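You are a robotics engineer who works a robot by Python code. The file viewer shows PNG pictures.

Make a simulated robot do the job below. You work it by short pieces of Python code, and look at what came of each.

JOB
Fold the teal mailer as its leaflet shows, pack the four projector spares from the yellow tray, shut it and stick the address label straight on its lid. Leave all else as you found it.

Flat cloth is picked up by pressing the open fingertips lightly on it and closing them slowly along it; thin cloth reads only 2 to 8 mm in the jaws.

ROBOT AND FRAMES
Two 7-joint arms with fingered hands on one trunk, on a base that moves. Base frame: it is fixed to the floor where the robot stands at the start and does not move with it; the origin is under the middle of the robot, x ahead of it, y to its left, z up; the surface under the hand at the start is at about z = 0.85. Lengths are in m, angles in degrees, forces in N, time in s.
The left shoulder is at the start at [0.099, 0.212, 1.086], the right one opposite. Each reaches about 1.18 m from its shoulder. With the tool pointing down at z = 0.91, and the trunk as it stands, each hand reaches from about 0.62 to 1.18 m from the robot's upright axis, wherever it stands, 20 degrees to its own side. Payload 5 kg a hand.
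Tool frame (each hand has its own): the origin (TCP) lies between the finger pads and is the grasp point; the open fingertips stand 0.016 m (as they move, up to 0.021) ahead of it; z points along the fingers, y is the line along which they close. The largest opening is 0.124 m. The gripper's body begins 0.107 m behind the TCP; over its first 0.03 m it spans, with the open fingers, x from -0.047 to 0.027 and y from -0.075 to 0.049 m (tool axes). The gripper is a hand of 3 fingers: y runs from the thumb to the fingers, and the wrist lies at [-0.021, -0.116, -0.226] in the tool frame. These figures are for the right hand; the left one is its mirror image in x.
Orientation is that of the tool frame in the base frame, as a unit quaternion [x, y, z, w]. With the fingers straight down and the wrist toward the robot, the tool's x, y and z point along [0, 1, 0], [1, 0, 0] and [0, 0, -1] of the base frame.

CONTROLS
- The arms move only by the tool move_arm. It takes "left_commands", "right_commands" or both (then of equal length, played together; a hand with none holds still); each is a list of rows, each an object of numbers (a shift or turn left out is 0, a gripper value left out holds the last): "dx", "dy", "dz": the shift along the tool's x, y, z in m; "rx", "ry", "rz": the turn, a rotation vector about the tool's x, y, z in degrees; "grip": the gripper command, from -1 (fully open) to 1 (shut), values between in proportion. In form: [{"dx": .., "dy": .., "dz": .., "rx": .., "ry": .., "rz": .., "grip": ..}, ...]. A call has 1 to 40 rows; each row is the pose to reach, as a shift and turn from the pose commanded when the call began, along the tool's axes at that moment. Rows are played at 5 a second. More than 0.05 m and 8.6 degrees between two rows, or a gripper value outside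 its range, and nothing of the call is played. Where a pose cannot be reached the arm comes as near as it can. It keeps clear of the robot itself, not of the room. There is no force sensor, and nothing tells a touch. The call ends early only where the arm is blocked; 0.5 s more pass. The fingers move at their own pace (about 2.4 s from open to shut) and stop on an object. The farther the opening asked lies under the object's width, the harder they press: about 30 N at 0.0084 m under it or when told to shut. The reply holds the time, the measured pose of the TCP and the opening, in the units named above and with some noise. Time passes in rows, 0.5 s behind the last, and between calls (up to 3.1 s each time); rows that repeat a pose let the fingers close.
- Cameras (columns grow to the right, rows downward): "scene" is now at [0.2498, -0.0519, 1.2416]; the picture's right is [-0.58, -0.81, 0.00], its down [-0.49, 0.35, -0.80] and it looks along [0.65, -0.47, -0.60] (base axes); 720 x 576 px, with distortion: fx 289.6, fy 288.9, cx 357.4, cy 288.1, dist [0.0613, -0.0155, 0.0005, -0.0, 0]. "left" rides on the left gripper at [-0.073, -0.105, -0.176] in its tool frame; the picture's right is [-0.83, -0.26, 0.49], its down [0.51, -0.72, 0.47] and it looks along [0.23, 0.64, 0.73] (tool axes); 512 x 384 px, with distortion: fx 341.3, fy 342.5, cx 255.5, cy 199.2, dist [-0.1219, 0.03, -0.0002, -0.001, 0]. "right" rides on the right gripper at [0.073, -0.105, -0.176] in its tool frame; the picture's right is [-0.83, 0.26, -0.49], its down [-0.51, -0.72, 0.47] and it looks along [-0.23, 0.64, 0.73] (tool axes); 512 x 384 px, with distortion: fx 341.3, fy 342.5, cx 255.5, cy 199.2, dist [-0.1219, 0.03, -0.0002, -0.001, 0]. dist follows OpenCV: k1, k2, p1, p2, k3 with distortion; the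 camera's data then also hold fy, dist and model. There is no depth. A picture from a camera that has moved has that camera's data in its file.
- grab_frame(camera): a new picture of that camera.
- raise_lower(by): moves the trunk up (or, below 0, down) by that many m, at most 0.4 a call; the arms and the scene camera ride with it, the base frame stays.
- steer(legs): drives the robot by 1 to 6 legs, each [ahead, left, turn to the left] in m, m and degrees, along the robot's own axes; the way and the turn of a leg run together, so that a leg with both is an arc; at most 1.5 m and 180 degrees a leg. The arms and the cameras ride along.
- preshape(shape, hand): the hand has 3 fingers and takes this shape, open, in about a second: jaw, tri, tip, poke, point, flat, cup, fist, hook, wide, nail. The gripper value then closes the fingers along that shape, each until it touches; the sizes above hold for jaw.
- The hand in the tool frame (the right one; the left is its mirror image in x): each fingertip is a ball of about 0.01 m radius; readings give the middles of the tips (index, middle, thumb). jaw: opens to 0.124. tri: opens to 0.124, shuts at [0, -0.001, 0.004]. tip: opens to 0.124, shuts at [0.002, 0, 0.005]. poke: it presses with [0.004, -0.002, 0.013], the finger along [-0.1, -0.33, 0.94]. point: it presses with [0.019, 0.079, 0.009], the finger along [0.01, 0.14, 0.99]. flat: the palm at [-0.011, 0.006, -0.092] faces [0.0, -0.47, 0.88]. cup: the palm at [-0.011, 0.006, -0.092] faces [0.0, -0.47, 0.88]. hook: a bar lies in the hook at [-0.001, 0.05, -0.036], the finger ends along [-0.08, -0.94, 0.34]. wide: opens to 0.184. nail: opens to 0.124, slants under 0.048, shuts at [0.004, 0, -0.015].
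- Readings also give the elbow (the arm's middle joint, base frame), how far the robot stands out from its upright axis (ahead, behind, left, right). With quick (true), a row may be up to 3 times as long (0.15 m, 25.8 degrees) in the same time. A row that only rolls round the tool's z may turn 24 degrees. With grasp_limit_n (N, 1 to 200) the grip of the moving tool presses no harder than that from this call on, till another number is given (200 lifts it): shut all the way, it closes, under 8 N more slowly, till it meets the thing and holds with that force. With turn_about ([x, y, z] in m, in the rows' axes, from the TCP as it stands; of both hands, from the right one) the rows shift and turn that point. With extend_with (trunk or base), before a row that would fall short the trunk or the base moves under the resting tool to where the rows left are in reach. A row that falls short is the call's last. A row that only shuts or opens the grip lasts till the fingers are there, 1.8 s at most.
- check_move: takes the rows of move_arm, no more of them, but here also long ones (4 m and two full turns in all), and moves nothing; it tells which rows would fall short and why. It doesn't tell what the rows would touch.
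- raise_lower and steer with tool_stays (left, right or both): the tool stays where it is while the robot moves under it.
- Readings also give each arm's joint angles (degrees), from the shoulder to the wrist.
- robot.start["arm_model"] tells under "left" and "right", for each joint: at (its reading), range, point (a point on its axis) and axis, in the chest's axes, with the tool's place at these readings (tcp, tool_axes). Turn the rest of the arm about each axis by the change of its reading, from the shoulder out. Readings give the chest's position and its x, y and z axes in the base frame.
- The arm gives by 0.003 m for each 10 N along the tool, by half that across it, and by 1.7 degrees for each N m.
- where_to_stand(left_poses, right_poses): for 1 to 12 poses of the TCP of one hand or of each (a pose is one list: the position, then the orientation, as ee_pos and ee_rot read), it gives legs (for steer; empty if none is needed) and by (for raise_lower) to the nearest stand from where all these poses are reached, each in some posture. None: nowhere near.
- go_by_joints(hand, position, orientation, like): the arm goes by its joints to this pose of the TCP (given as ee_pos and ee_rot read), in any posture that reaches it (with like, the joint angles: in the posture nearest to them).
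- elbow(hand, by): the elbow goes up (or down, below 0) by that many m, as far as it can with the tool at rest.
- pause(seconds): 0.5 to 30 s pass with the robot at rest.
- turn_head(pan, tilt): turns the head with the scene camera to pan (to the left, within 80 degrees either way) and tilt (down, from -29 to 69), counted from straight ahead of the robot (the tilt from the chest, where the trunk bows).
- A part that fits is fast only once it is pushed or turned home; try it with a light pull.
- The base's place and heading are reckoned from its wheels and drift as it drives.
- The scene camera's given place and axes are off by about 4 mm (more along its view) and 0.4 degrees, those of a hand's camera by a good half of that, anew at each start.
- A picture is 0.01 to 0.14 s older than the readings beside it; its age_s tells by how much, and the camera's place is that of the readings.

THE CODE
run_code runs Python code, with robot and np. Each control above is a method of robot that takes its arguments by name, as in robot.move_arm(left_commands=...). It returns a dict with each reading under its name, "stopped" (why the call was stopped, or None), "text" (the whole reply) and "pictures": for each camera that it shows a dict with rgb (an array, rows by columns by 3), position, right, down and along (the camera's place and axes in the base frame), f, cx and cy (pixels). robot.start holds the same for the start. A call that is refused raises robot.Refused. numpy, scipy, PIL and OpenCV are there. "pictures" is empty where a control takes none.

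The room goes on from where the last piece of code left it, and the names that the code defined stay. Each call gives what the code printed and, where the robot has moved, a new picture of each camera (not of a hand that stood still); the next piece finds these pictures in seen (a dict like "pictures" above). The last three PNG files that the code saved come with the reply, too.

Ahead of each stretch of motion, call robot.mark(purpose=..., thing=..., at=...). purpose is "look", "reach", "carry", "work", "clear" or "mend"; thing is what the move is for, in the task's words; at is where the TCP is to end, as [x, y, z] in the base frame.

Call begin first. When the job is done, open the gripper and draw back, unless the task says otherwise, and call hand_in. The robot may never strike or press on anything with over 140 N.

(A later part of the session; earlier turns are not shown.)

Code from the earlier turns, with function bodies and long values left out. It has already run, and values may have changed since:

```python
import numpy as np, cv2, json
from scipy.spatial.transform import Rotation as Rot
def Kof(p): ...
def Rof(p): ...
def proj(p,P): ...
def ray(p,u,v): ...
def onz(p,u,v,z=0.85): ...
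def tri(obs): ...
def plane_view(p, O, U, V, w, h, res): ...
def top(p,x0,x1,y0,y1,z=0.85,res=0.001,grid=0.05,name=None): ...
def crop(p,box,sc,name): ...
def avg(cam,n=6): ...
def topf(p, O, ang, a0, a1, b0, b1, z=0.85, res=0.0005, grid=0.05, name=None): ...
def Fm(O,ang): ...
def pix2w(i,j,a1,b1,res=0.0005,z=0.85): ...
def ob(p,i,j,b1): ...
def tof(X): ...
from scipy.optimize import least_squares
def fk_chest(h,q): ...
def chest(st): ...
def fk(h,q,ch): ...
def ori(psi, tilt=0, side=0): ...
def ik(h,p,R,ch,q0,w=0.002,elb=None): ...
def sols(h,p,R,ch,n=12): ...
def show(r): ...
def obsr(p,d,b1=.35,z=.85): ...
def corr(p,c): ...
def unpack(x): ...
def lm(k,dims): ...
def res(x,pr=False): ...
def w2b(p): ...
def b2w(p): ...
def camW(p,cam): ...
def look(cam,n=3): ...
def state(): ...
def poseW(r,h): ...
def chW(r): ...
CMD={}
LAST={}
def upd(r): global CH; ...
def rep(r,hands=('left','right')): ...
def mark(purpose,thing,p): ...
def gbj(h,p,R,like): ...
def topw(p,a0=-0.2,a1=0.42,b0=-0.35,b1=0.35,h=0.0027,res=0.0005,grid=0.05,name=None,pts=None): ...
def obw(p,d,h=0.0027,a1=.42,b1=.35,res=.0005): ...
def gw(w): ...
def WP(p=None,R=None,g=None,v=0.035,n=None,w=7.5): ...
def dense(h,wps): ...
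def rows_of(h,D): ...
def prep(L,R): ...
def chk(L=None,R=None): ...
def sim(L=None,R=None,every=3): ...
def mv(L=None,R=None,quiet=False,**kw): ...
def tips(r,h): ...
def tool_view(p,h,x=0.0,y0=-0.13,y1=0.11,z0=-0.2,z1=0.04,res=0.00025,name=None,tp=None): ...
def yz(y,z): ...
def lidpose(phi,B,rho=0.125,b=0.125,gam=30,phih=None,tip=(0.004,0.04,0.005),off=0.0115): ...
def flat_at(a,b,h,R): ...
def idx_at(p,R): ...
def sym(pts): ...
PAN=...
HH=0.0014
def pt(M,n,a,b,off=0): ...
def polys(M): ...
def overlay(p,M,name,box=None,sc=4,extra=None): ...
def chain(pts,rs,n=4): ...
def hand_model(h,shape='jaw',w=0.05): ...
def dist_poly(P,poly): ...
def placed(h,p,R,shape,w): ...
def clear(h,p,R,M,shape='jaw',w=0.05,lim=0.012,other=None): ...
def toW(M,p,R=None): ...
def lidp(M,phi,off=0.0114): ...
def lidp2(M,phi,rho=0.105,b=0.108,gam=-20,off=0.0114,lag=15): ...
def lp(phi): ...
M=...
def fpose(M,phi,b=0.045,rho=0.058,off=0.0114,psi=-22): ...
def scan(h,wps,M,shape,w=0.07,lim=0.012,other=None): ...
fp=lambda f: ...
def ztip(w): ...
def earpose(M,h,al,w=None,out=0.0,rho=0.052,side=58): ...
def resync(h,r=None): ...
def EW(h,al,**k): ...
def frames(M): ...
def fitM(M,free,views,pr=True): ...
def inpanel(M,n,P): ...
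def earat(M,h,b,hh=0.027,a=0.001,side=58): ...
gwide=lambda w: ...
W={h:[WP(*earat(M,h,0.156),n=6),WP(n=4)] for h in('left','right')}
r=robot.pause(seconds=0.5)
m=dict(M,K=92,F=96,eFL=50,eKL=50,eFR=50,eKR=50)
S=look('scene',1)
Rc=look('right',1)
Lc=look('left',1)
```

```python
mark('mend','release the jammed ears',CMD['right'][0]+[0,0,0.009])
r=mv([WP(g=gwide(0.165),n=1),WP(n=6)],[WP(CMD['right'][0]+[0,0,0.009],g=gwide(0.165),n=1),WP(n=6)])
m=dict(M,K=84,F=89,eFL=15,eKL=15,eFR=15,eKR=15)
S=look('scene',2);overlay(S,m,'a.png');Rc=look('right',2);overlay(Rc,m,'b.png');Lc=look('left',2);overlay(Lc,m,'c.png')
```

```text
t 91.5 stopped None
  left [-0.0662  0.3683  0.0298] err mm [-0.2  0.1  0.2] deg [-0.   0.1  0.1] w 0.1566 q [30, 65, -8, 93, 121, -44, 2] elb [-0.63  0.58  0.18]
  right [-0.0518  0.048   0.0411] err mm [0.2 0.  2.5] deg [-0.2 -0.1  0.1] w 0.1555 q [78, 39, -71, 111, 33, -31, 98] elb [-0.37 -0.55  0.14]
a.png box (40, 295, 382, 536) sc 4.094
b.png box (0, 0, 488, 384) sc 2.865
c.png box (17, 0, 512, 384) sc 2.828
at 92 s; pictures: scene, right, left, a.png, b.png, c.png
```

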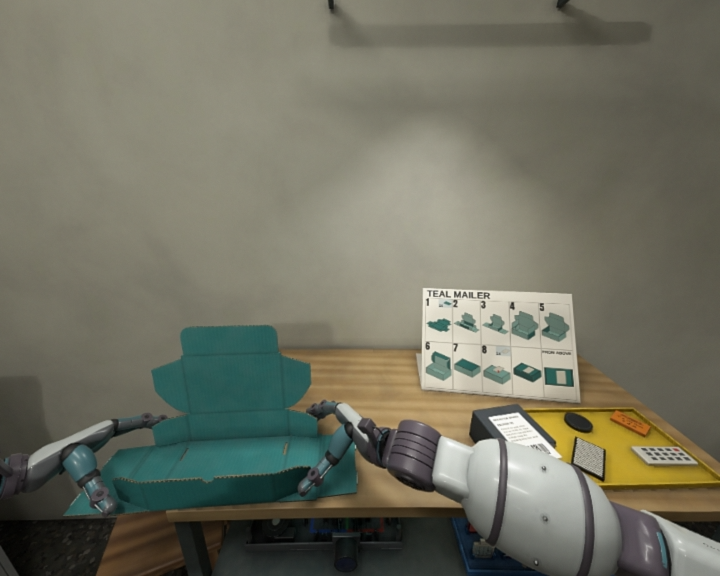

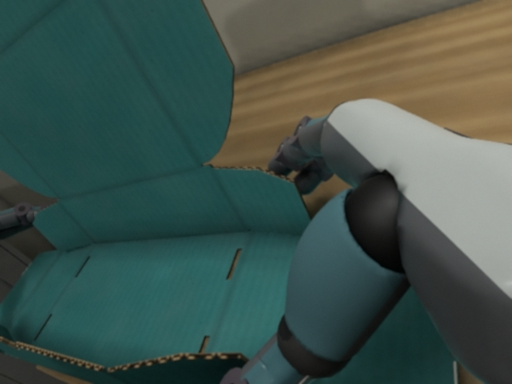

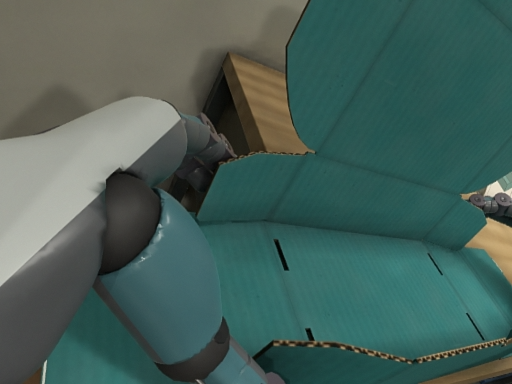

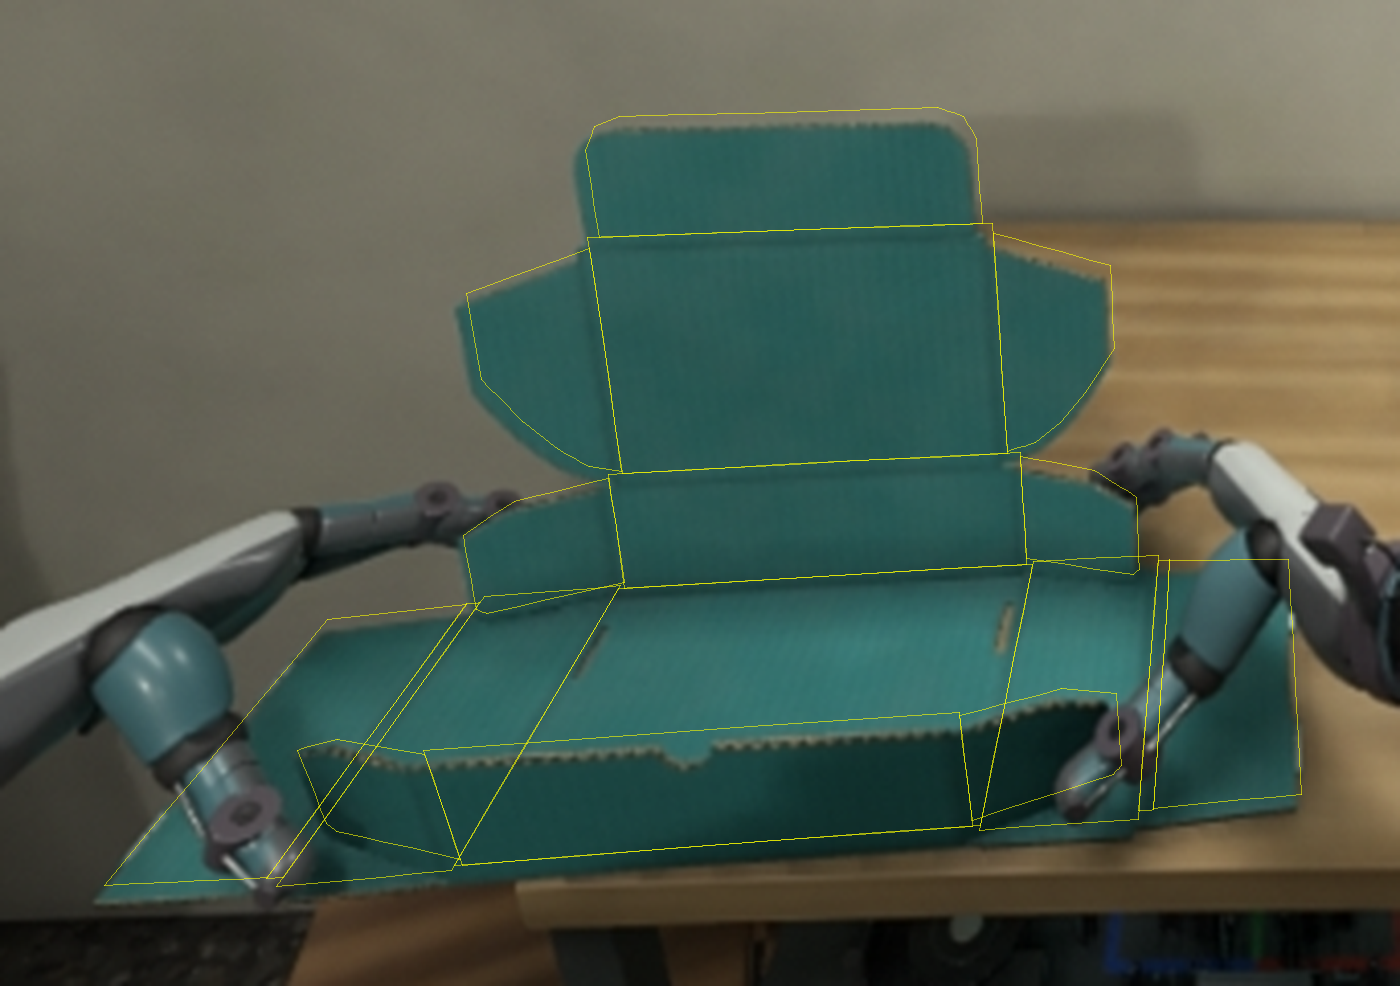

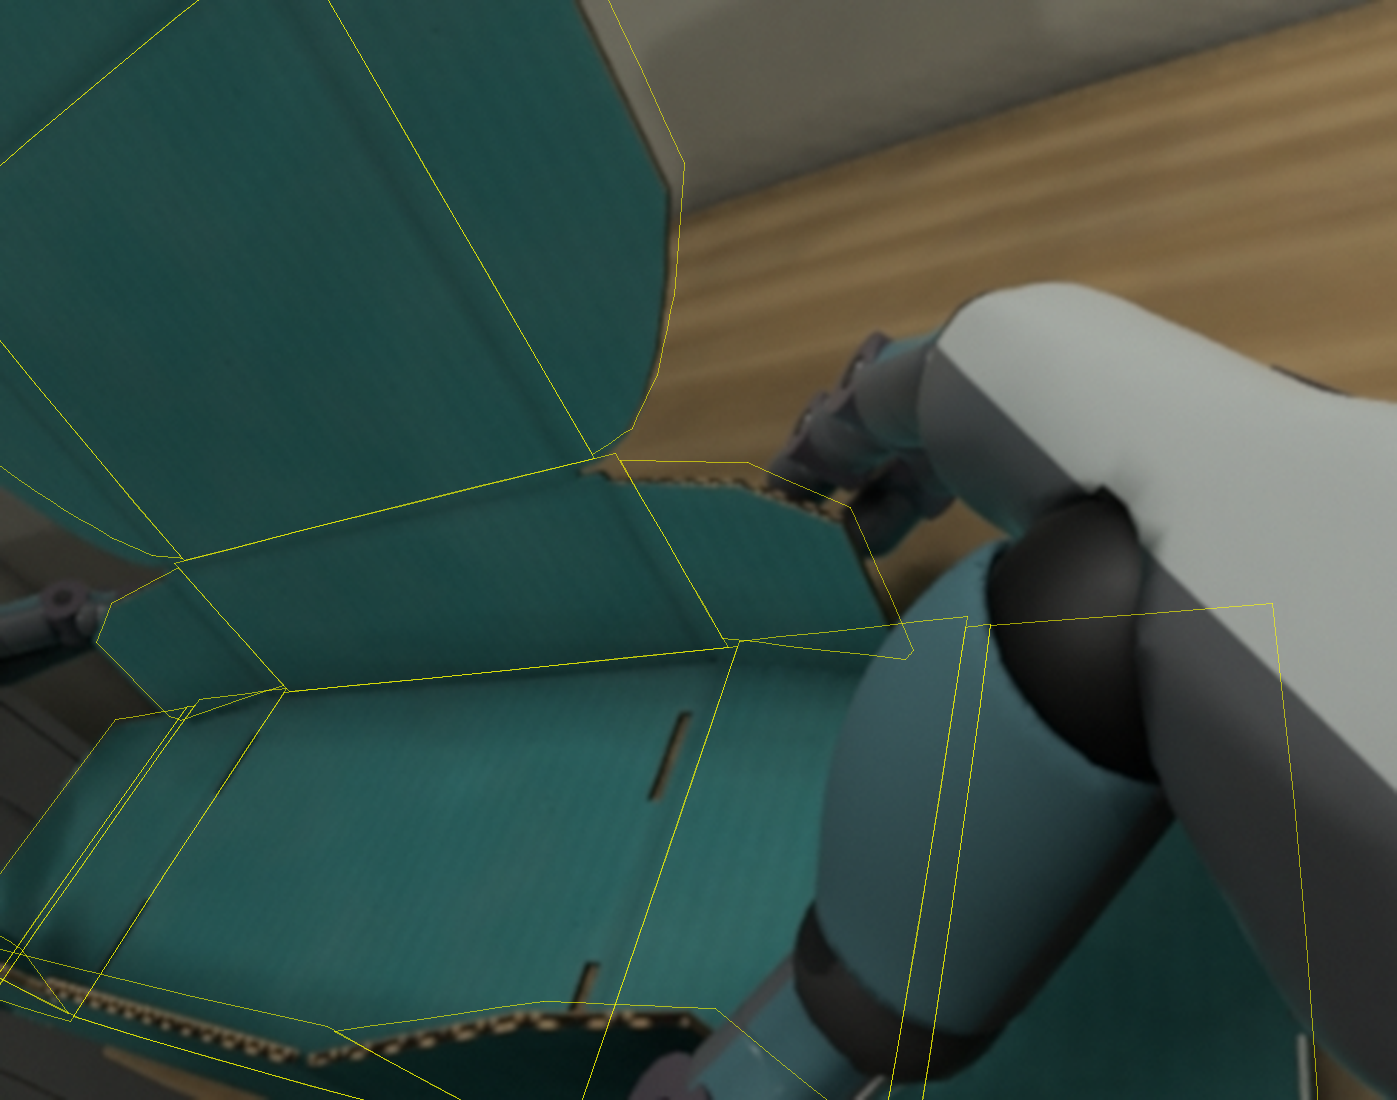

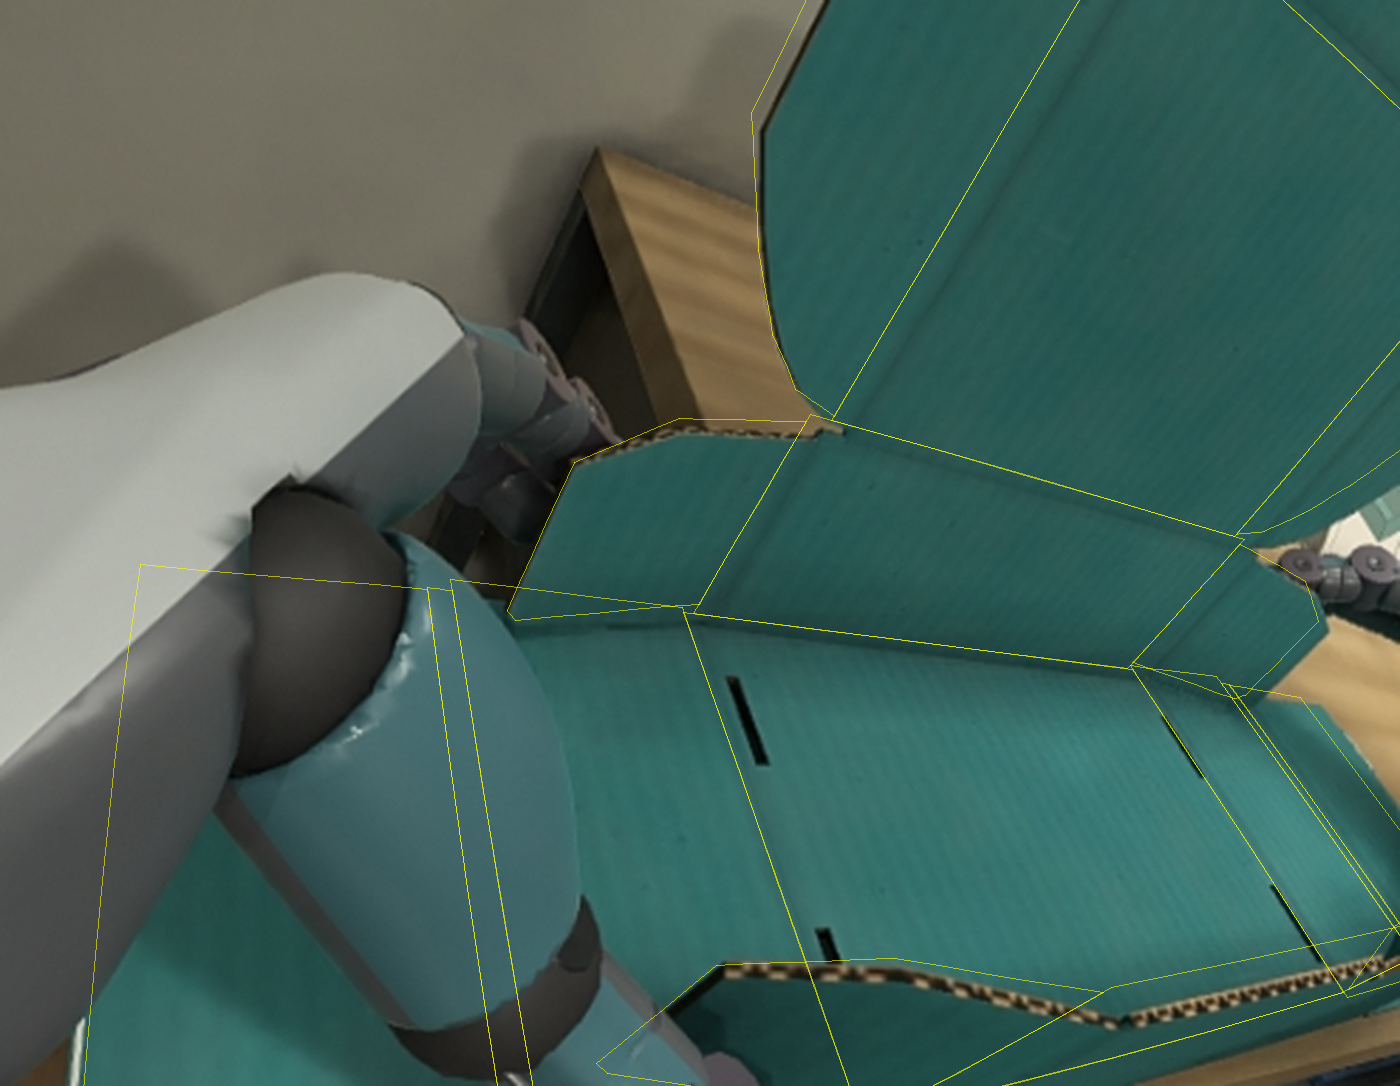

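```python
CMD['right']=(CMD['right'][0]+[0,0.0008,0.002],CMD['right'][1])
M=fitM(dict(m,a=-0.065),['a','b','yaw','K','lid','F','SL','eFL','eFR','eKR','eKL'],[
(S,(40,295),4.094,[('IL',-.0686,.2675,94,905),('IR',-.0686,-.2675,1296,808),('base',.0395,.1096,591,652),('base',.0395,-.1096,1004,628),('wL',.2639,.169,454,311),('wR',.2639,-.169,1106,283)]),
(Rc,(0,0),2.865,[('wR',.2125,-.169,668,190),('base',.0395,-.1096,670,756),('F',-.1455,-.113,312,1058),('eFR',-.1425,-.158,535,1020),('eFR',-.1294,-.183,695,1020),('lid',.1498,-.1056,583,472),('eKR',.1294,-.183,843,515)]),
(Lc,(17,0),2.828,[('wL',.2125,.169,763,132),('base',.0395,.1096,747,721),('base',.0395,-.1096,1183,748),('F',-.1455,.113,1118,1023),('eFL',-.1294,.183,724,971),('eKR',.1294,-.183,1329,629),('eKL',.1294,.183,577,464),('lid',.1498,.1056,843,432)])])
for w in(0.085,0.095,0.1,0.105):
    for ao in(0,):
        p,R=toW(M,[0.0+ao,0.015,0.0185],ori(0,0,0));print(w,clear('left',p,R,M,'jaw',w,lim=0.008))
```

```text
{'a': -0.0668, 'b': 0.2083, 'yaw': 2.4, 'K': 83.4, 'lid': 4.2, 'wL': 2.0, 'SL': -2.3, 'F': 89.9, 'eFL': 18.9, 'eKL': 11.4, 'eFR': 18.8, 'eKR': 13.3} res [-0.3  0.2  1.1  0.6  0.4  0.1  0.7 -0.3 -1.3 -0.6  0.4 -0.6 -0.4 -1.4  2.8  1.2  0.1  0.9 -1.9 -0.   2.4 -0.   0.1 -0.7  1.6  2.4  1.   0.1 -2.2
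  0.9 -2.9 -0.2  0.8 -0.8 -1.1 -0.  -1.4  0.2 -2.9  0.8 -0.9 -0.8]
0.085 [('index', 'base', 1), ('index', 'K', 7), ('index', 'table', 3), ('middle', 'base', 1), ('middle', 'K', 0), ('middle', 'lid', 4), ('middle', 'table', 3), ('thumb', 'base', 2), ('thumb', 'F', 0), ('thumb', 'table', 4)]
0.095 [('index', 'base', 1), ('index', 'K', 3), ('index', 'table', 3), ('middle', 'base', 1), ('middle', 'K', -3), ('middle', 'lid', 2), ('middle', 'table', 3), ('thumb', 'base', 2), ('thumb', 'F', -3), ('thumb', 'table', 4)]
0.1 [('index', 'base', 1), ('index', 'K', 1), ('index', 'table', 3), ('middle', 'base', 1), ('middle', 'K', -4), ('middle', 'lid', 0), ('middle', 'table', 3), ('thumb', 'base', 2), ('thumb', 'F', -5), ('thumb', 'table', 4)]
0.105 [('index', 'base', 1), ('index', 'K', -1), ('index', 'table', 3), ('middle', 'base', 1), ('middle', 'K', -5), ('middle', 'lid', -1), ('middle', 'table', 3), ('thumb', 'base', 2), ('thumb', 'F', -7), ('thumb', 'table', 4)]
at 92 s; pictures: none, as the robot has not moved
```

```python
pP,RP=toW(M,[-0.003,0.012,0.0185],ori(0,0,0))
p1=toW(M,[-0.005,0.215,0.075]);p2=toW(M,[-0.02,0.19,0.115])
Lw=[WP(p1,g=gwide(0.165),v=0.03),WP(p2,g=gwide(0.055),n=1),WP(toW(M,[-0.025,0.12,0.125]),toW(M,[0,0,0],ori(0,0,-25))[1],n=5),WP(toW(M,[-0.008,0.02,0.105]),RP,n=4),WP(pP+[0,0,0.012],v=0.025)]
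oth=placed('right',*poseW(LAST,'right'),'jaw',0.16)
for i,(p,R,g) in enumerate(dense('left',Lw)):
    w=max(0.055,0.165-0.013*max(0,i-3));c=clear('left',p,R,M,'jaw',w,other=oth)
    if c:print(i,w,c)
chk(Lw)
mark('reach','prop the walls and hold the base',pP)
r=mv(Lw);print(r['left_fingertips'])
Rc=look('right',2);overlay(Rc,M,'b.png');S=look('scene',2);overlay(S,M,'a.png')
```

```text
15 0.055 [('thumb', 'F', 11)]
16 0.055 [('thumb', 'F', 7)]
17 0.055 [('thumb', 'F', 6)]
18 rows: every row is in reach
left fingertips at the last pose, as now bent (base frame): [[0.819, 0.012, 0.888], [0.827, 0.035, 0.887], [0.647, 0.072, 0.889]]
t 95.7 stopped None
  left [-0.0694  0.2202  0.031 ] err mm [0.9 0.  0.5] deg [ 0.1 -0.2 -0.1] w 0.0545 q [60, 56, -36, 121, 38, -80, 49] elb [-0.5   0.54  0.16]
  right [-0.0517  0.0481  0.041 ] err mm [ 0.3 -0.6  0.4] deg [-0.2 -0.1  0.1] w 0.1658 q [78, 39, -72, 110, 33, -31, 98] elb [-0.37 -0.55  0.14]
[[-0.0083, 0.0371, 0.0045], [0.0159, 0.0376, 0.0051], [-0.0002, -0.0395, 0.0029]]
b.png box (0, 0, 487, 384) sc 2.865
a.png box (37, 300, 382, 541) sc 4.058
at 96 s; pictures: scene, right, left, b.png, a.png
```

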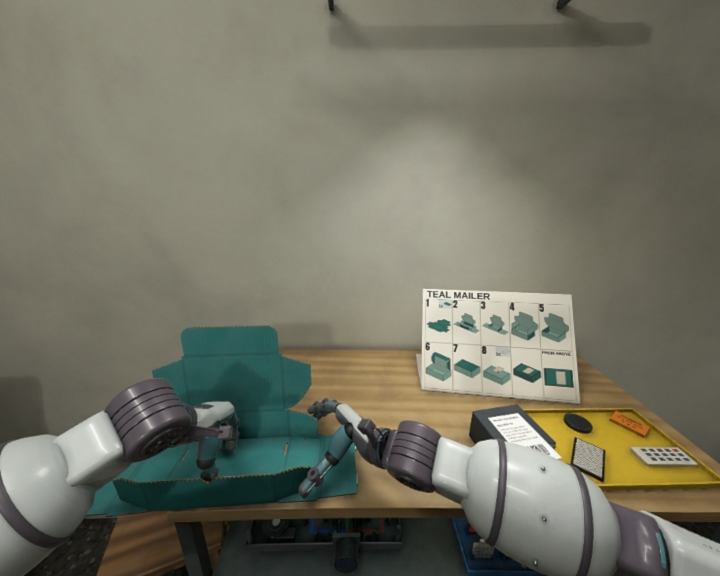

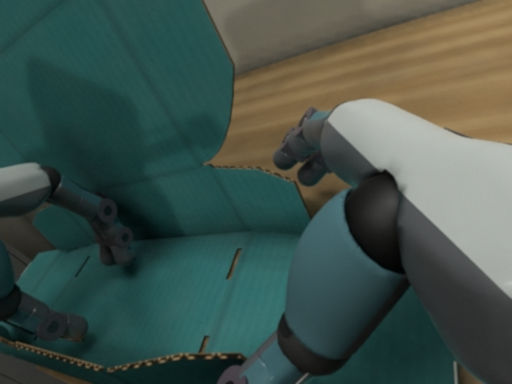

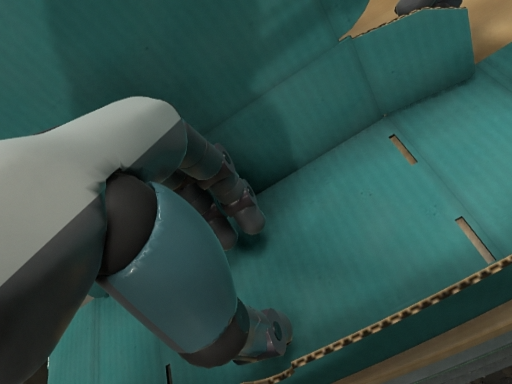

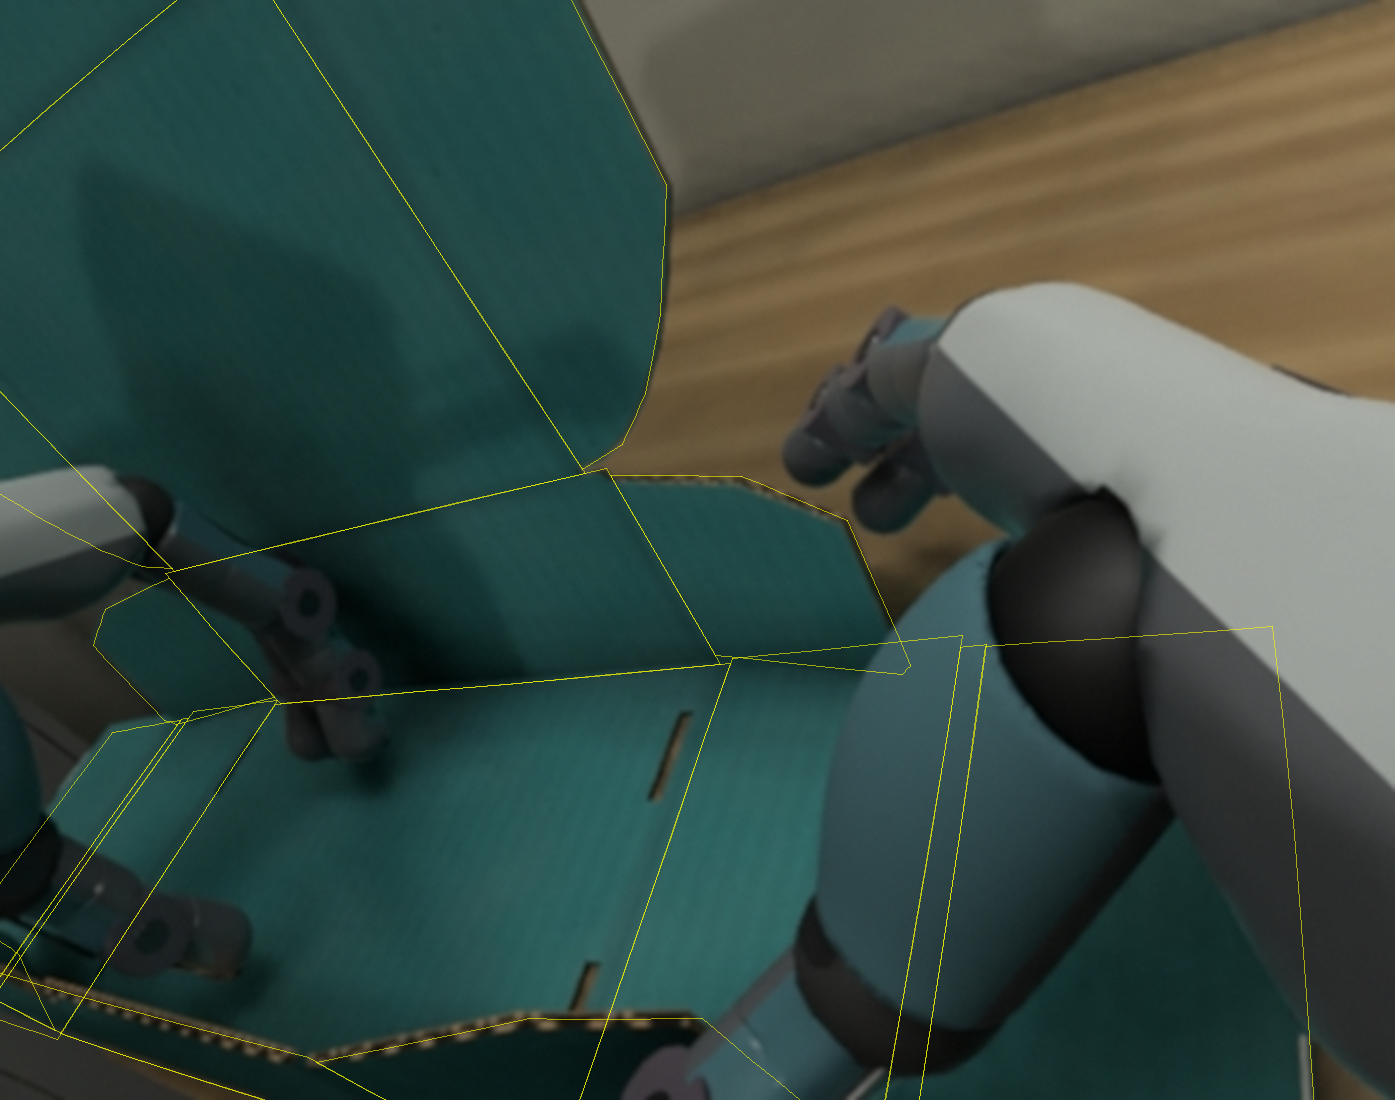

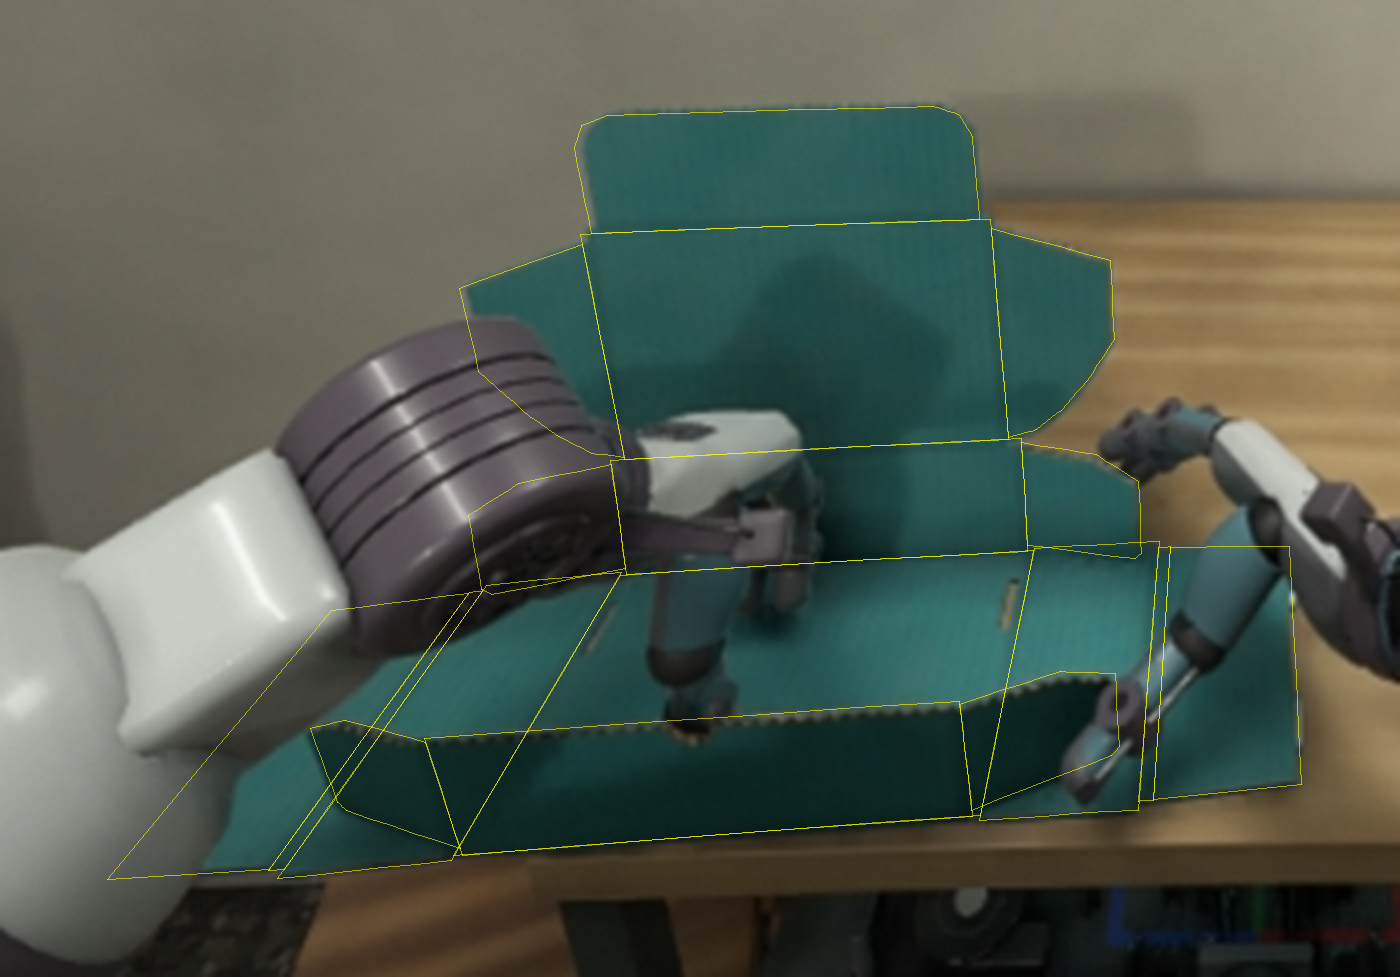

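```python
def intool(p,h,u,v,x):
    P,R=poseW(LAST,h);o=R.T@(p['position']-P);d=R.T@ray(p,u,v);return (o+d*(x-o[0])/d[0]).round(4)
for nm,u,v,x in(('iPIP',310,598,-.021),('iDIP',357,680,-.019),('iMCP',150,510,-.02),('tIP',152,937,-.012),('tMCP',10,860,-.006),('tnail',238,975,-.004)):
    print(nm,intool(Rc,'left',u/2.865-.5,v/2.865-.5,x))
print(hand_model('left','jaw',0.055)['index'][::4],hand_model('left','jaw',0.055)['thumb'][::4])
```

```text
iPIP [-0.021   0.0538 -0.0435]
iDIP [-0.019   0.0457 -0.013 ]
iMCP [-0.02    0.0387 -0.0965]
tIP [-0.012  -0.0487 -0.0217]
tMCP [-0.006  -0.0499 -0.0631]
tnail [-0.004  -0.0441  0.0129]
[[-0.012   0.038  -0.094   0.012 ]
 [-0.01    0.0531 -0.0391  0.011 ]
 [-0.009   0.0444 -0.012   0.0105]
 [-0.009   0.0375  0.005   0.01  ]] [[-0.008  -0.038  -0.108   0.018 ]
 [-0.004  -0.0515 -0.058   0.014 ]
 [-0.     -0.0488 -0.02    0.012 ]
 [-0.     -0.0375  0.004   0.01  ]]
at 96 s; pictures: none, as the robot has not moved
```

```python
pP,RP=toW(M,[-0.001,0.012,0.0185],ori(0,0,0))
mark('work','fold the right ears in',earat(M,'right',0.087)[0])
r=mv(L=[WP(pP+[0,0,0.008],g=gwide(0.09),n=1),WP(n=2),WP(pP+[0,0,-0.0055],n=2)],R=[WP(*earat(M,'right',0.160,hh=0.035,a=0.003),n=3)])
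r=mv(R=[WP(g=gwide(0.04),n=1),WP(n=12)]);print(tips(r,'right'))
m=dict(M,F=86,K=83,eFR=45,eKR=45)
S=look('scene',1);overlay(S,m,'a.png');Rc=look('right',1);overlay(Rc,m,'b.png');Lc=look('left',1);overlay(Lc,m,'c.png')
```

```text
t 97.9 stopped None
  left [-0.0682  0.22    0.0183] err mm [ 0.1 -0.3  5.3] deg [ 0.  -0.6 -0.1] w 0.0886 q [59, 56, -36, 121, 36, -79, 49] elb [-0.5   0.53  0.15]
  right [-0.0569  0.0453  0.039 ] err mm [0.  1.  1.4] deg [-0.2 -0.1  0.2] w 0.1658 q [77, 39, -71, 111, 33, -31, 98] elb [-0.37 -0.55  0.14]
t 101.8 stopped None
  left [-0.0682  0.2198  0.0184] err mm [ 0.1 -0.5  5.4] deg [ 0.1 -0.2 -0. ] w 0.0867 q [59, 56, -36, 120, 37, -79, 49] elb [-0.5   0.53  0.15]
  right [-0.0566  0.0451  0.0389] err mm [0.3 0.7 1.3] deg [-0.2 -0.1  0.2] w 0.0353 q [77, 39, -71, 111, 33, -31, 98] elb [-0.37 -0.55  0.14]
[[-0.0211  0.0552  0.0423]
 [-0.0346  0.0421  0.0244]
 [-0.0815  0.0467  0.0379]]
a.png box (38, 300, 382, 541) sc 4.07
b.png box (0, 0, 476, 384) sc 2.865
c.png box (0, 0, 512, 384) sc 2.734
at 102 s; pictures: scene, right, left, a.png, b.png, c.png
```

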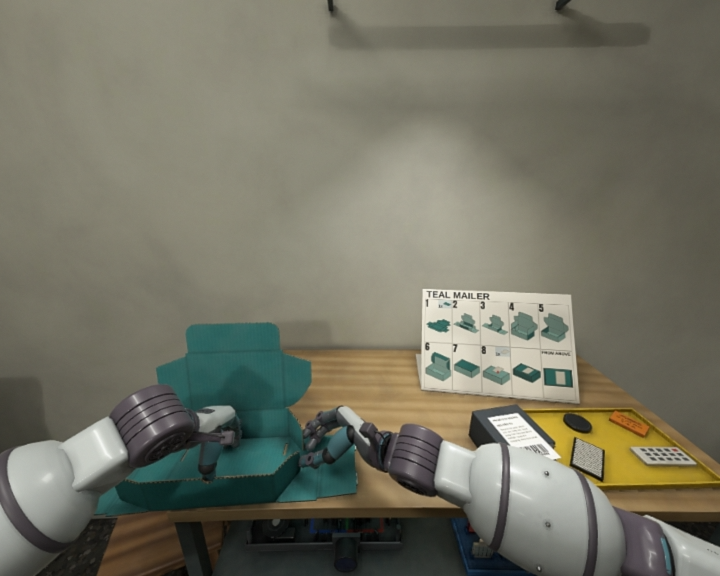

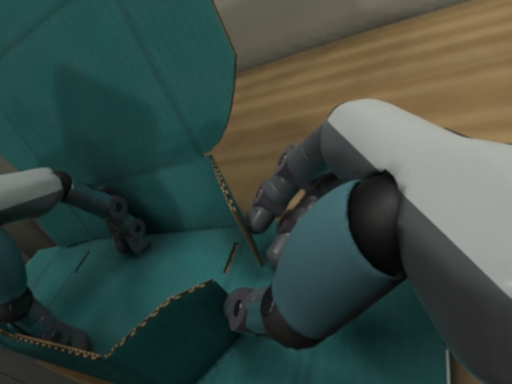

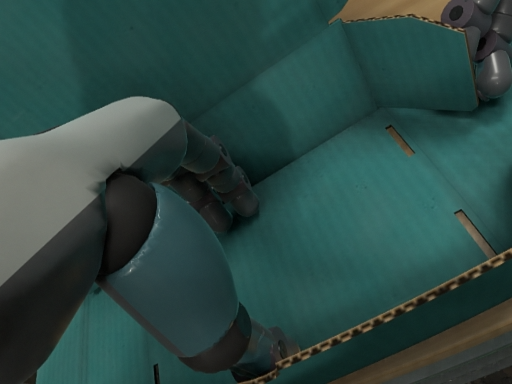

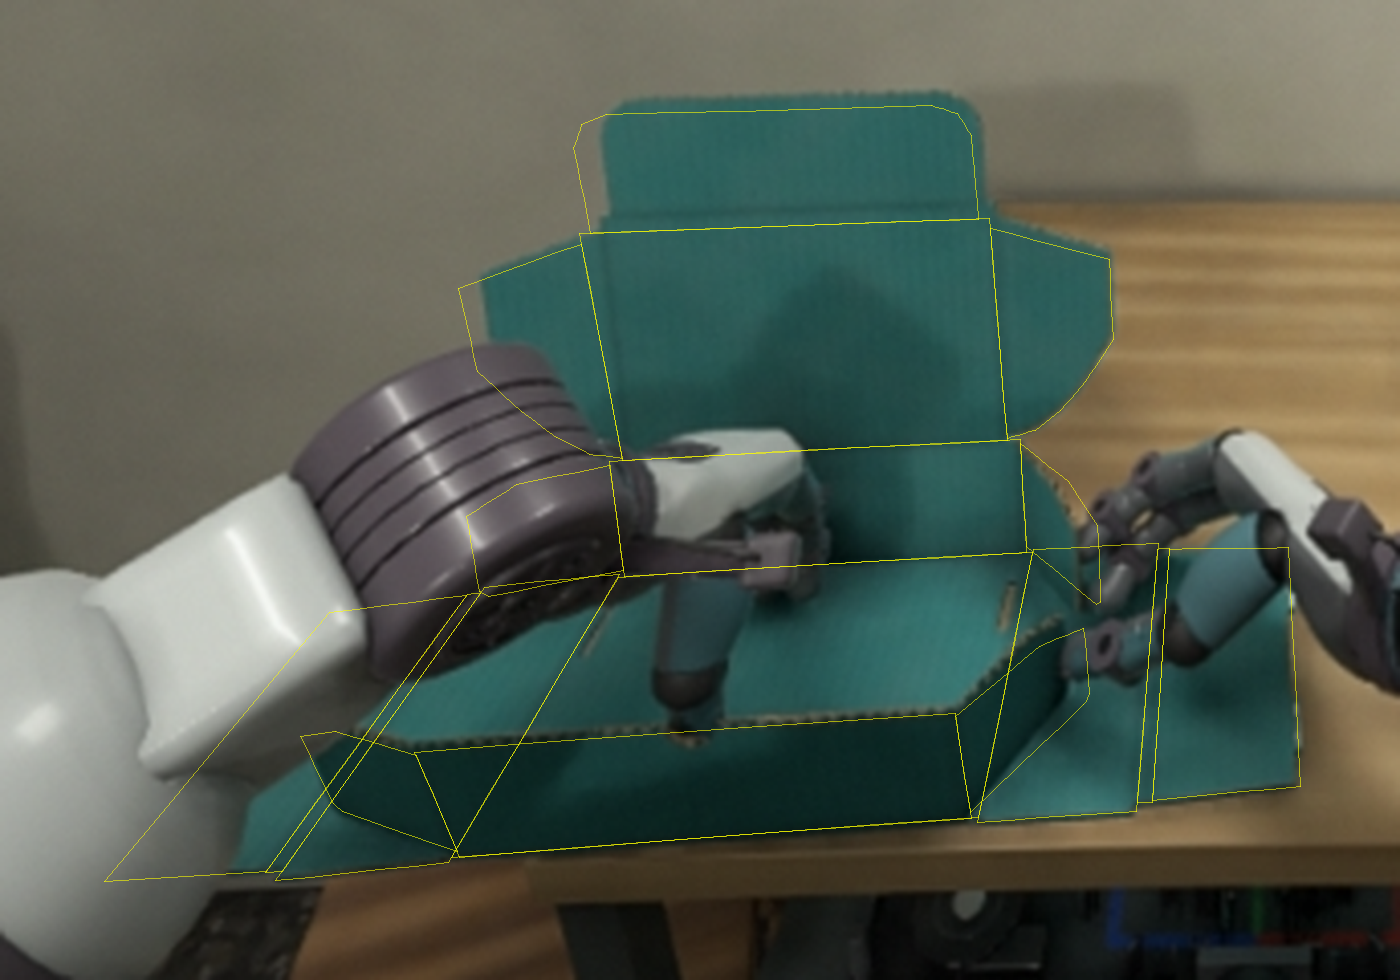

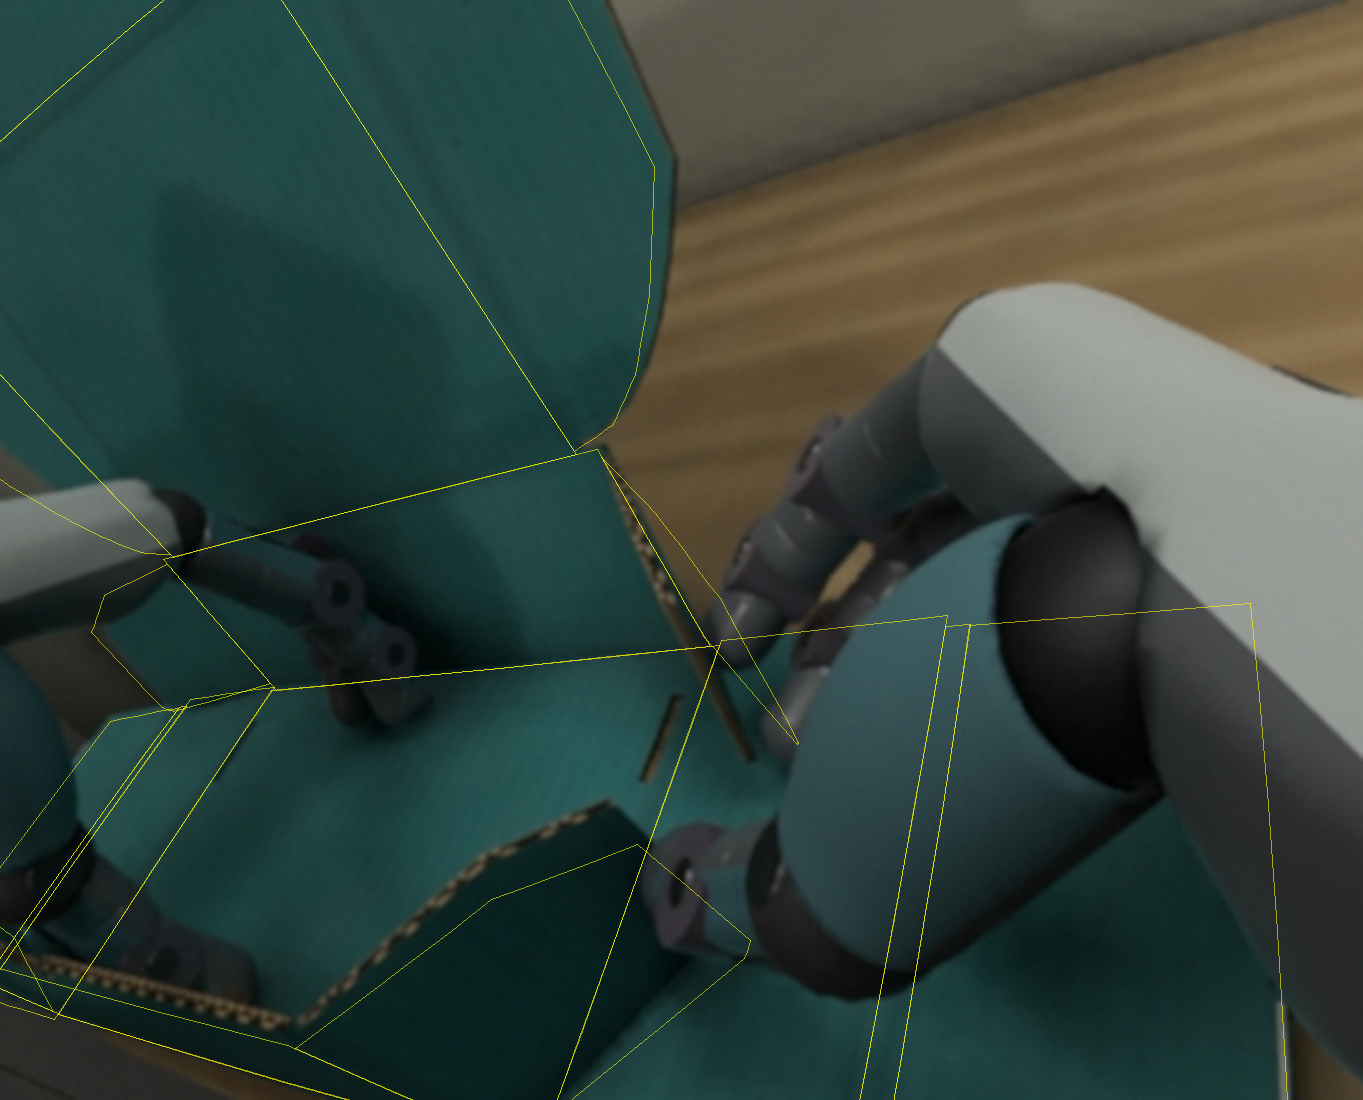

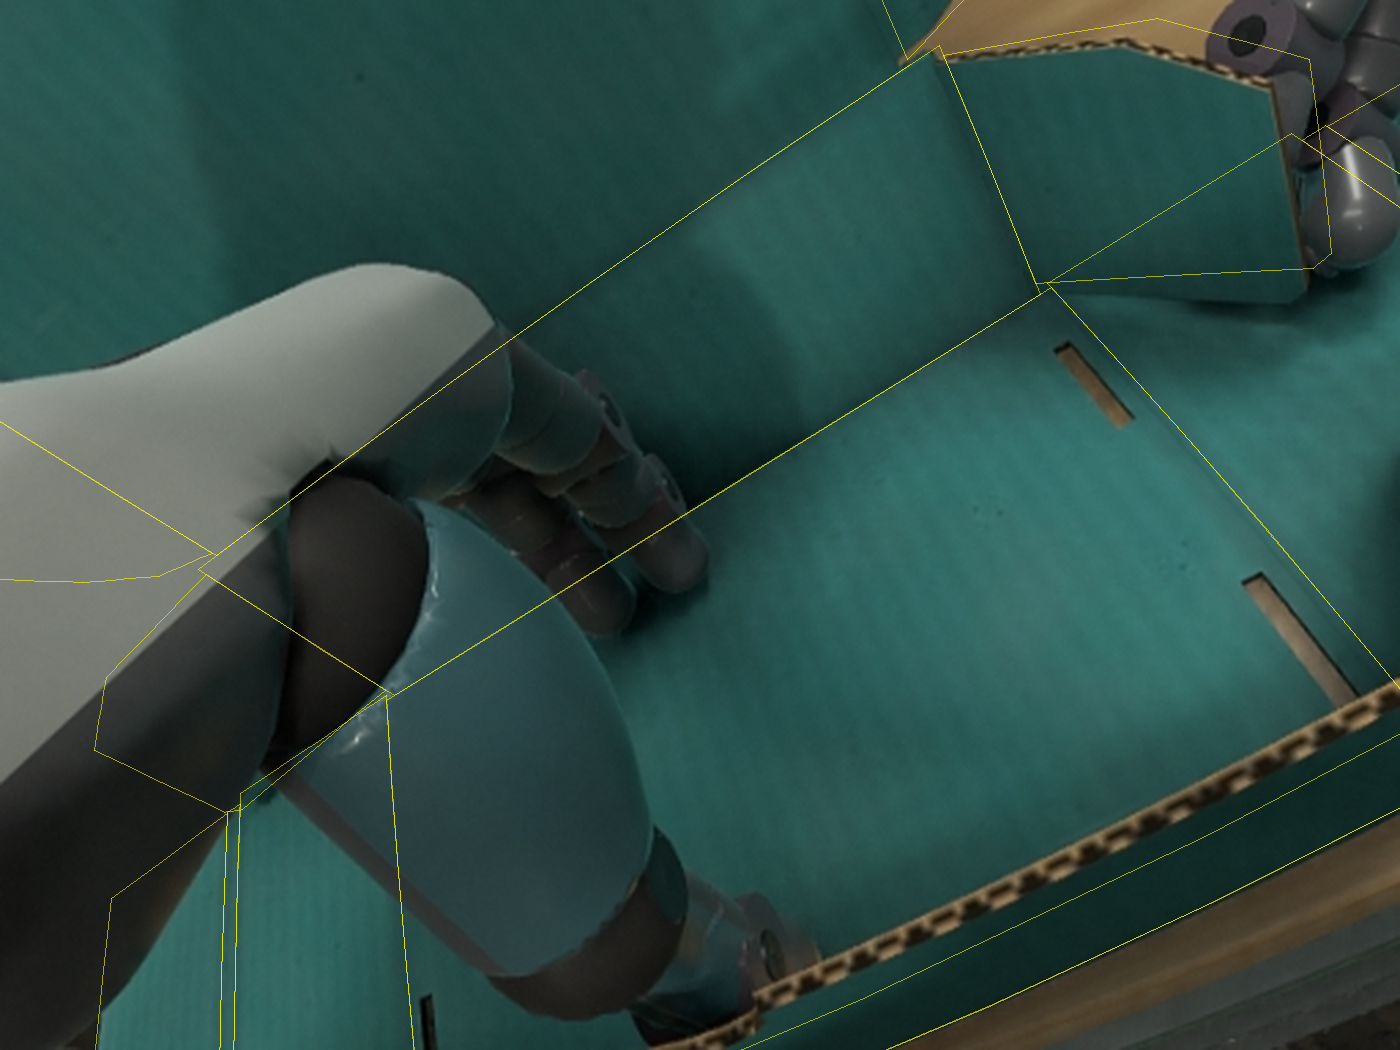

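```python
r=mv(R=[WP(*earat(M,'right',0.125,hh=0.035,a=-0.002),v=0.012),WP(*earat(M,'right',0.090,hh=0.035,a=-0.004),v=0.012)]);print(tips(r,'right'))
m=dict(M,F=90,K=82,lid=0,eFR=130,eKR=130)
Rc=look('right',1);overlay(Rc,m,'b.png');Lc=look('left',1);overlay(Lc,m,'c.png')
```

```text
t 104.2 stopped None
  left [-0.068   0.2197  0.0184] err mm [ 0.3 -0.5  5.4] deg [ 0.  -0.2 -0. ] w 0.0871 q [60, 56, -38, 121, 37, -79, 49] elb [-0.5   0.54  0.15]
  right [-0.0662  0.1145  0.0371] err mm [ 0.7  0.5 -0.5] deg [ 0.1 -0.1 -0.2] w 0.0421 q [76, 31, -70, 110, 26, -37, 102] elb [-0.35 -0.5   0.11]
[[-0.0324  0.124   0.0418]
 [-0.0369  0.1121  0.0213]
 [-0.0942  0.1158  0.0356]]
b.png box (0, 0, 512, 384) sc 2.734
c.png box (0, 0, 512, 384) sc 2.734
at 105 s; pictures: scene, right, b.png, c.png
```

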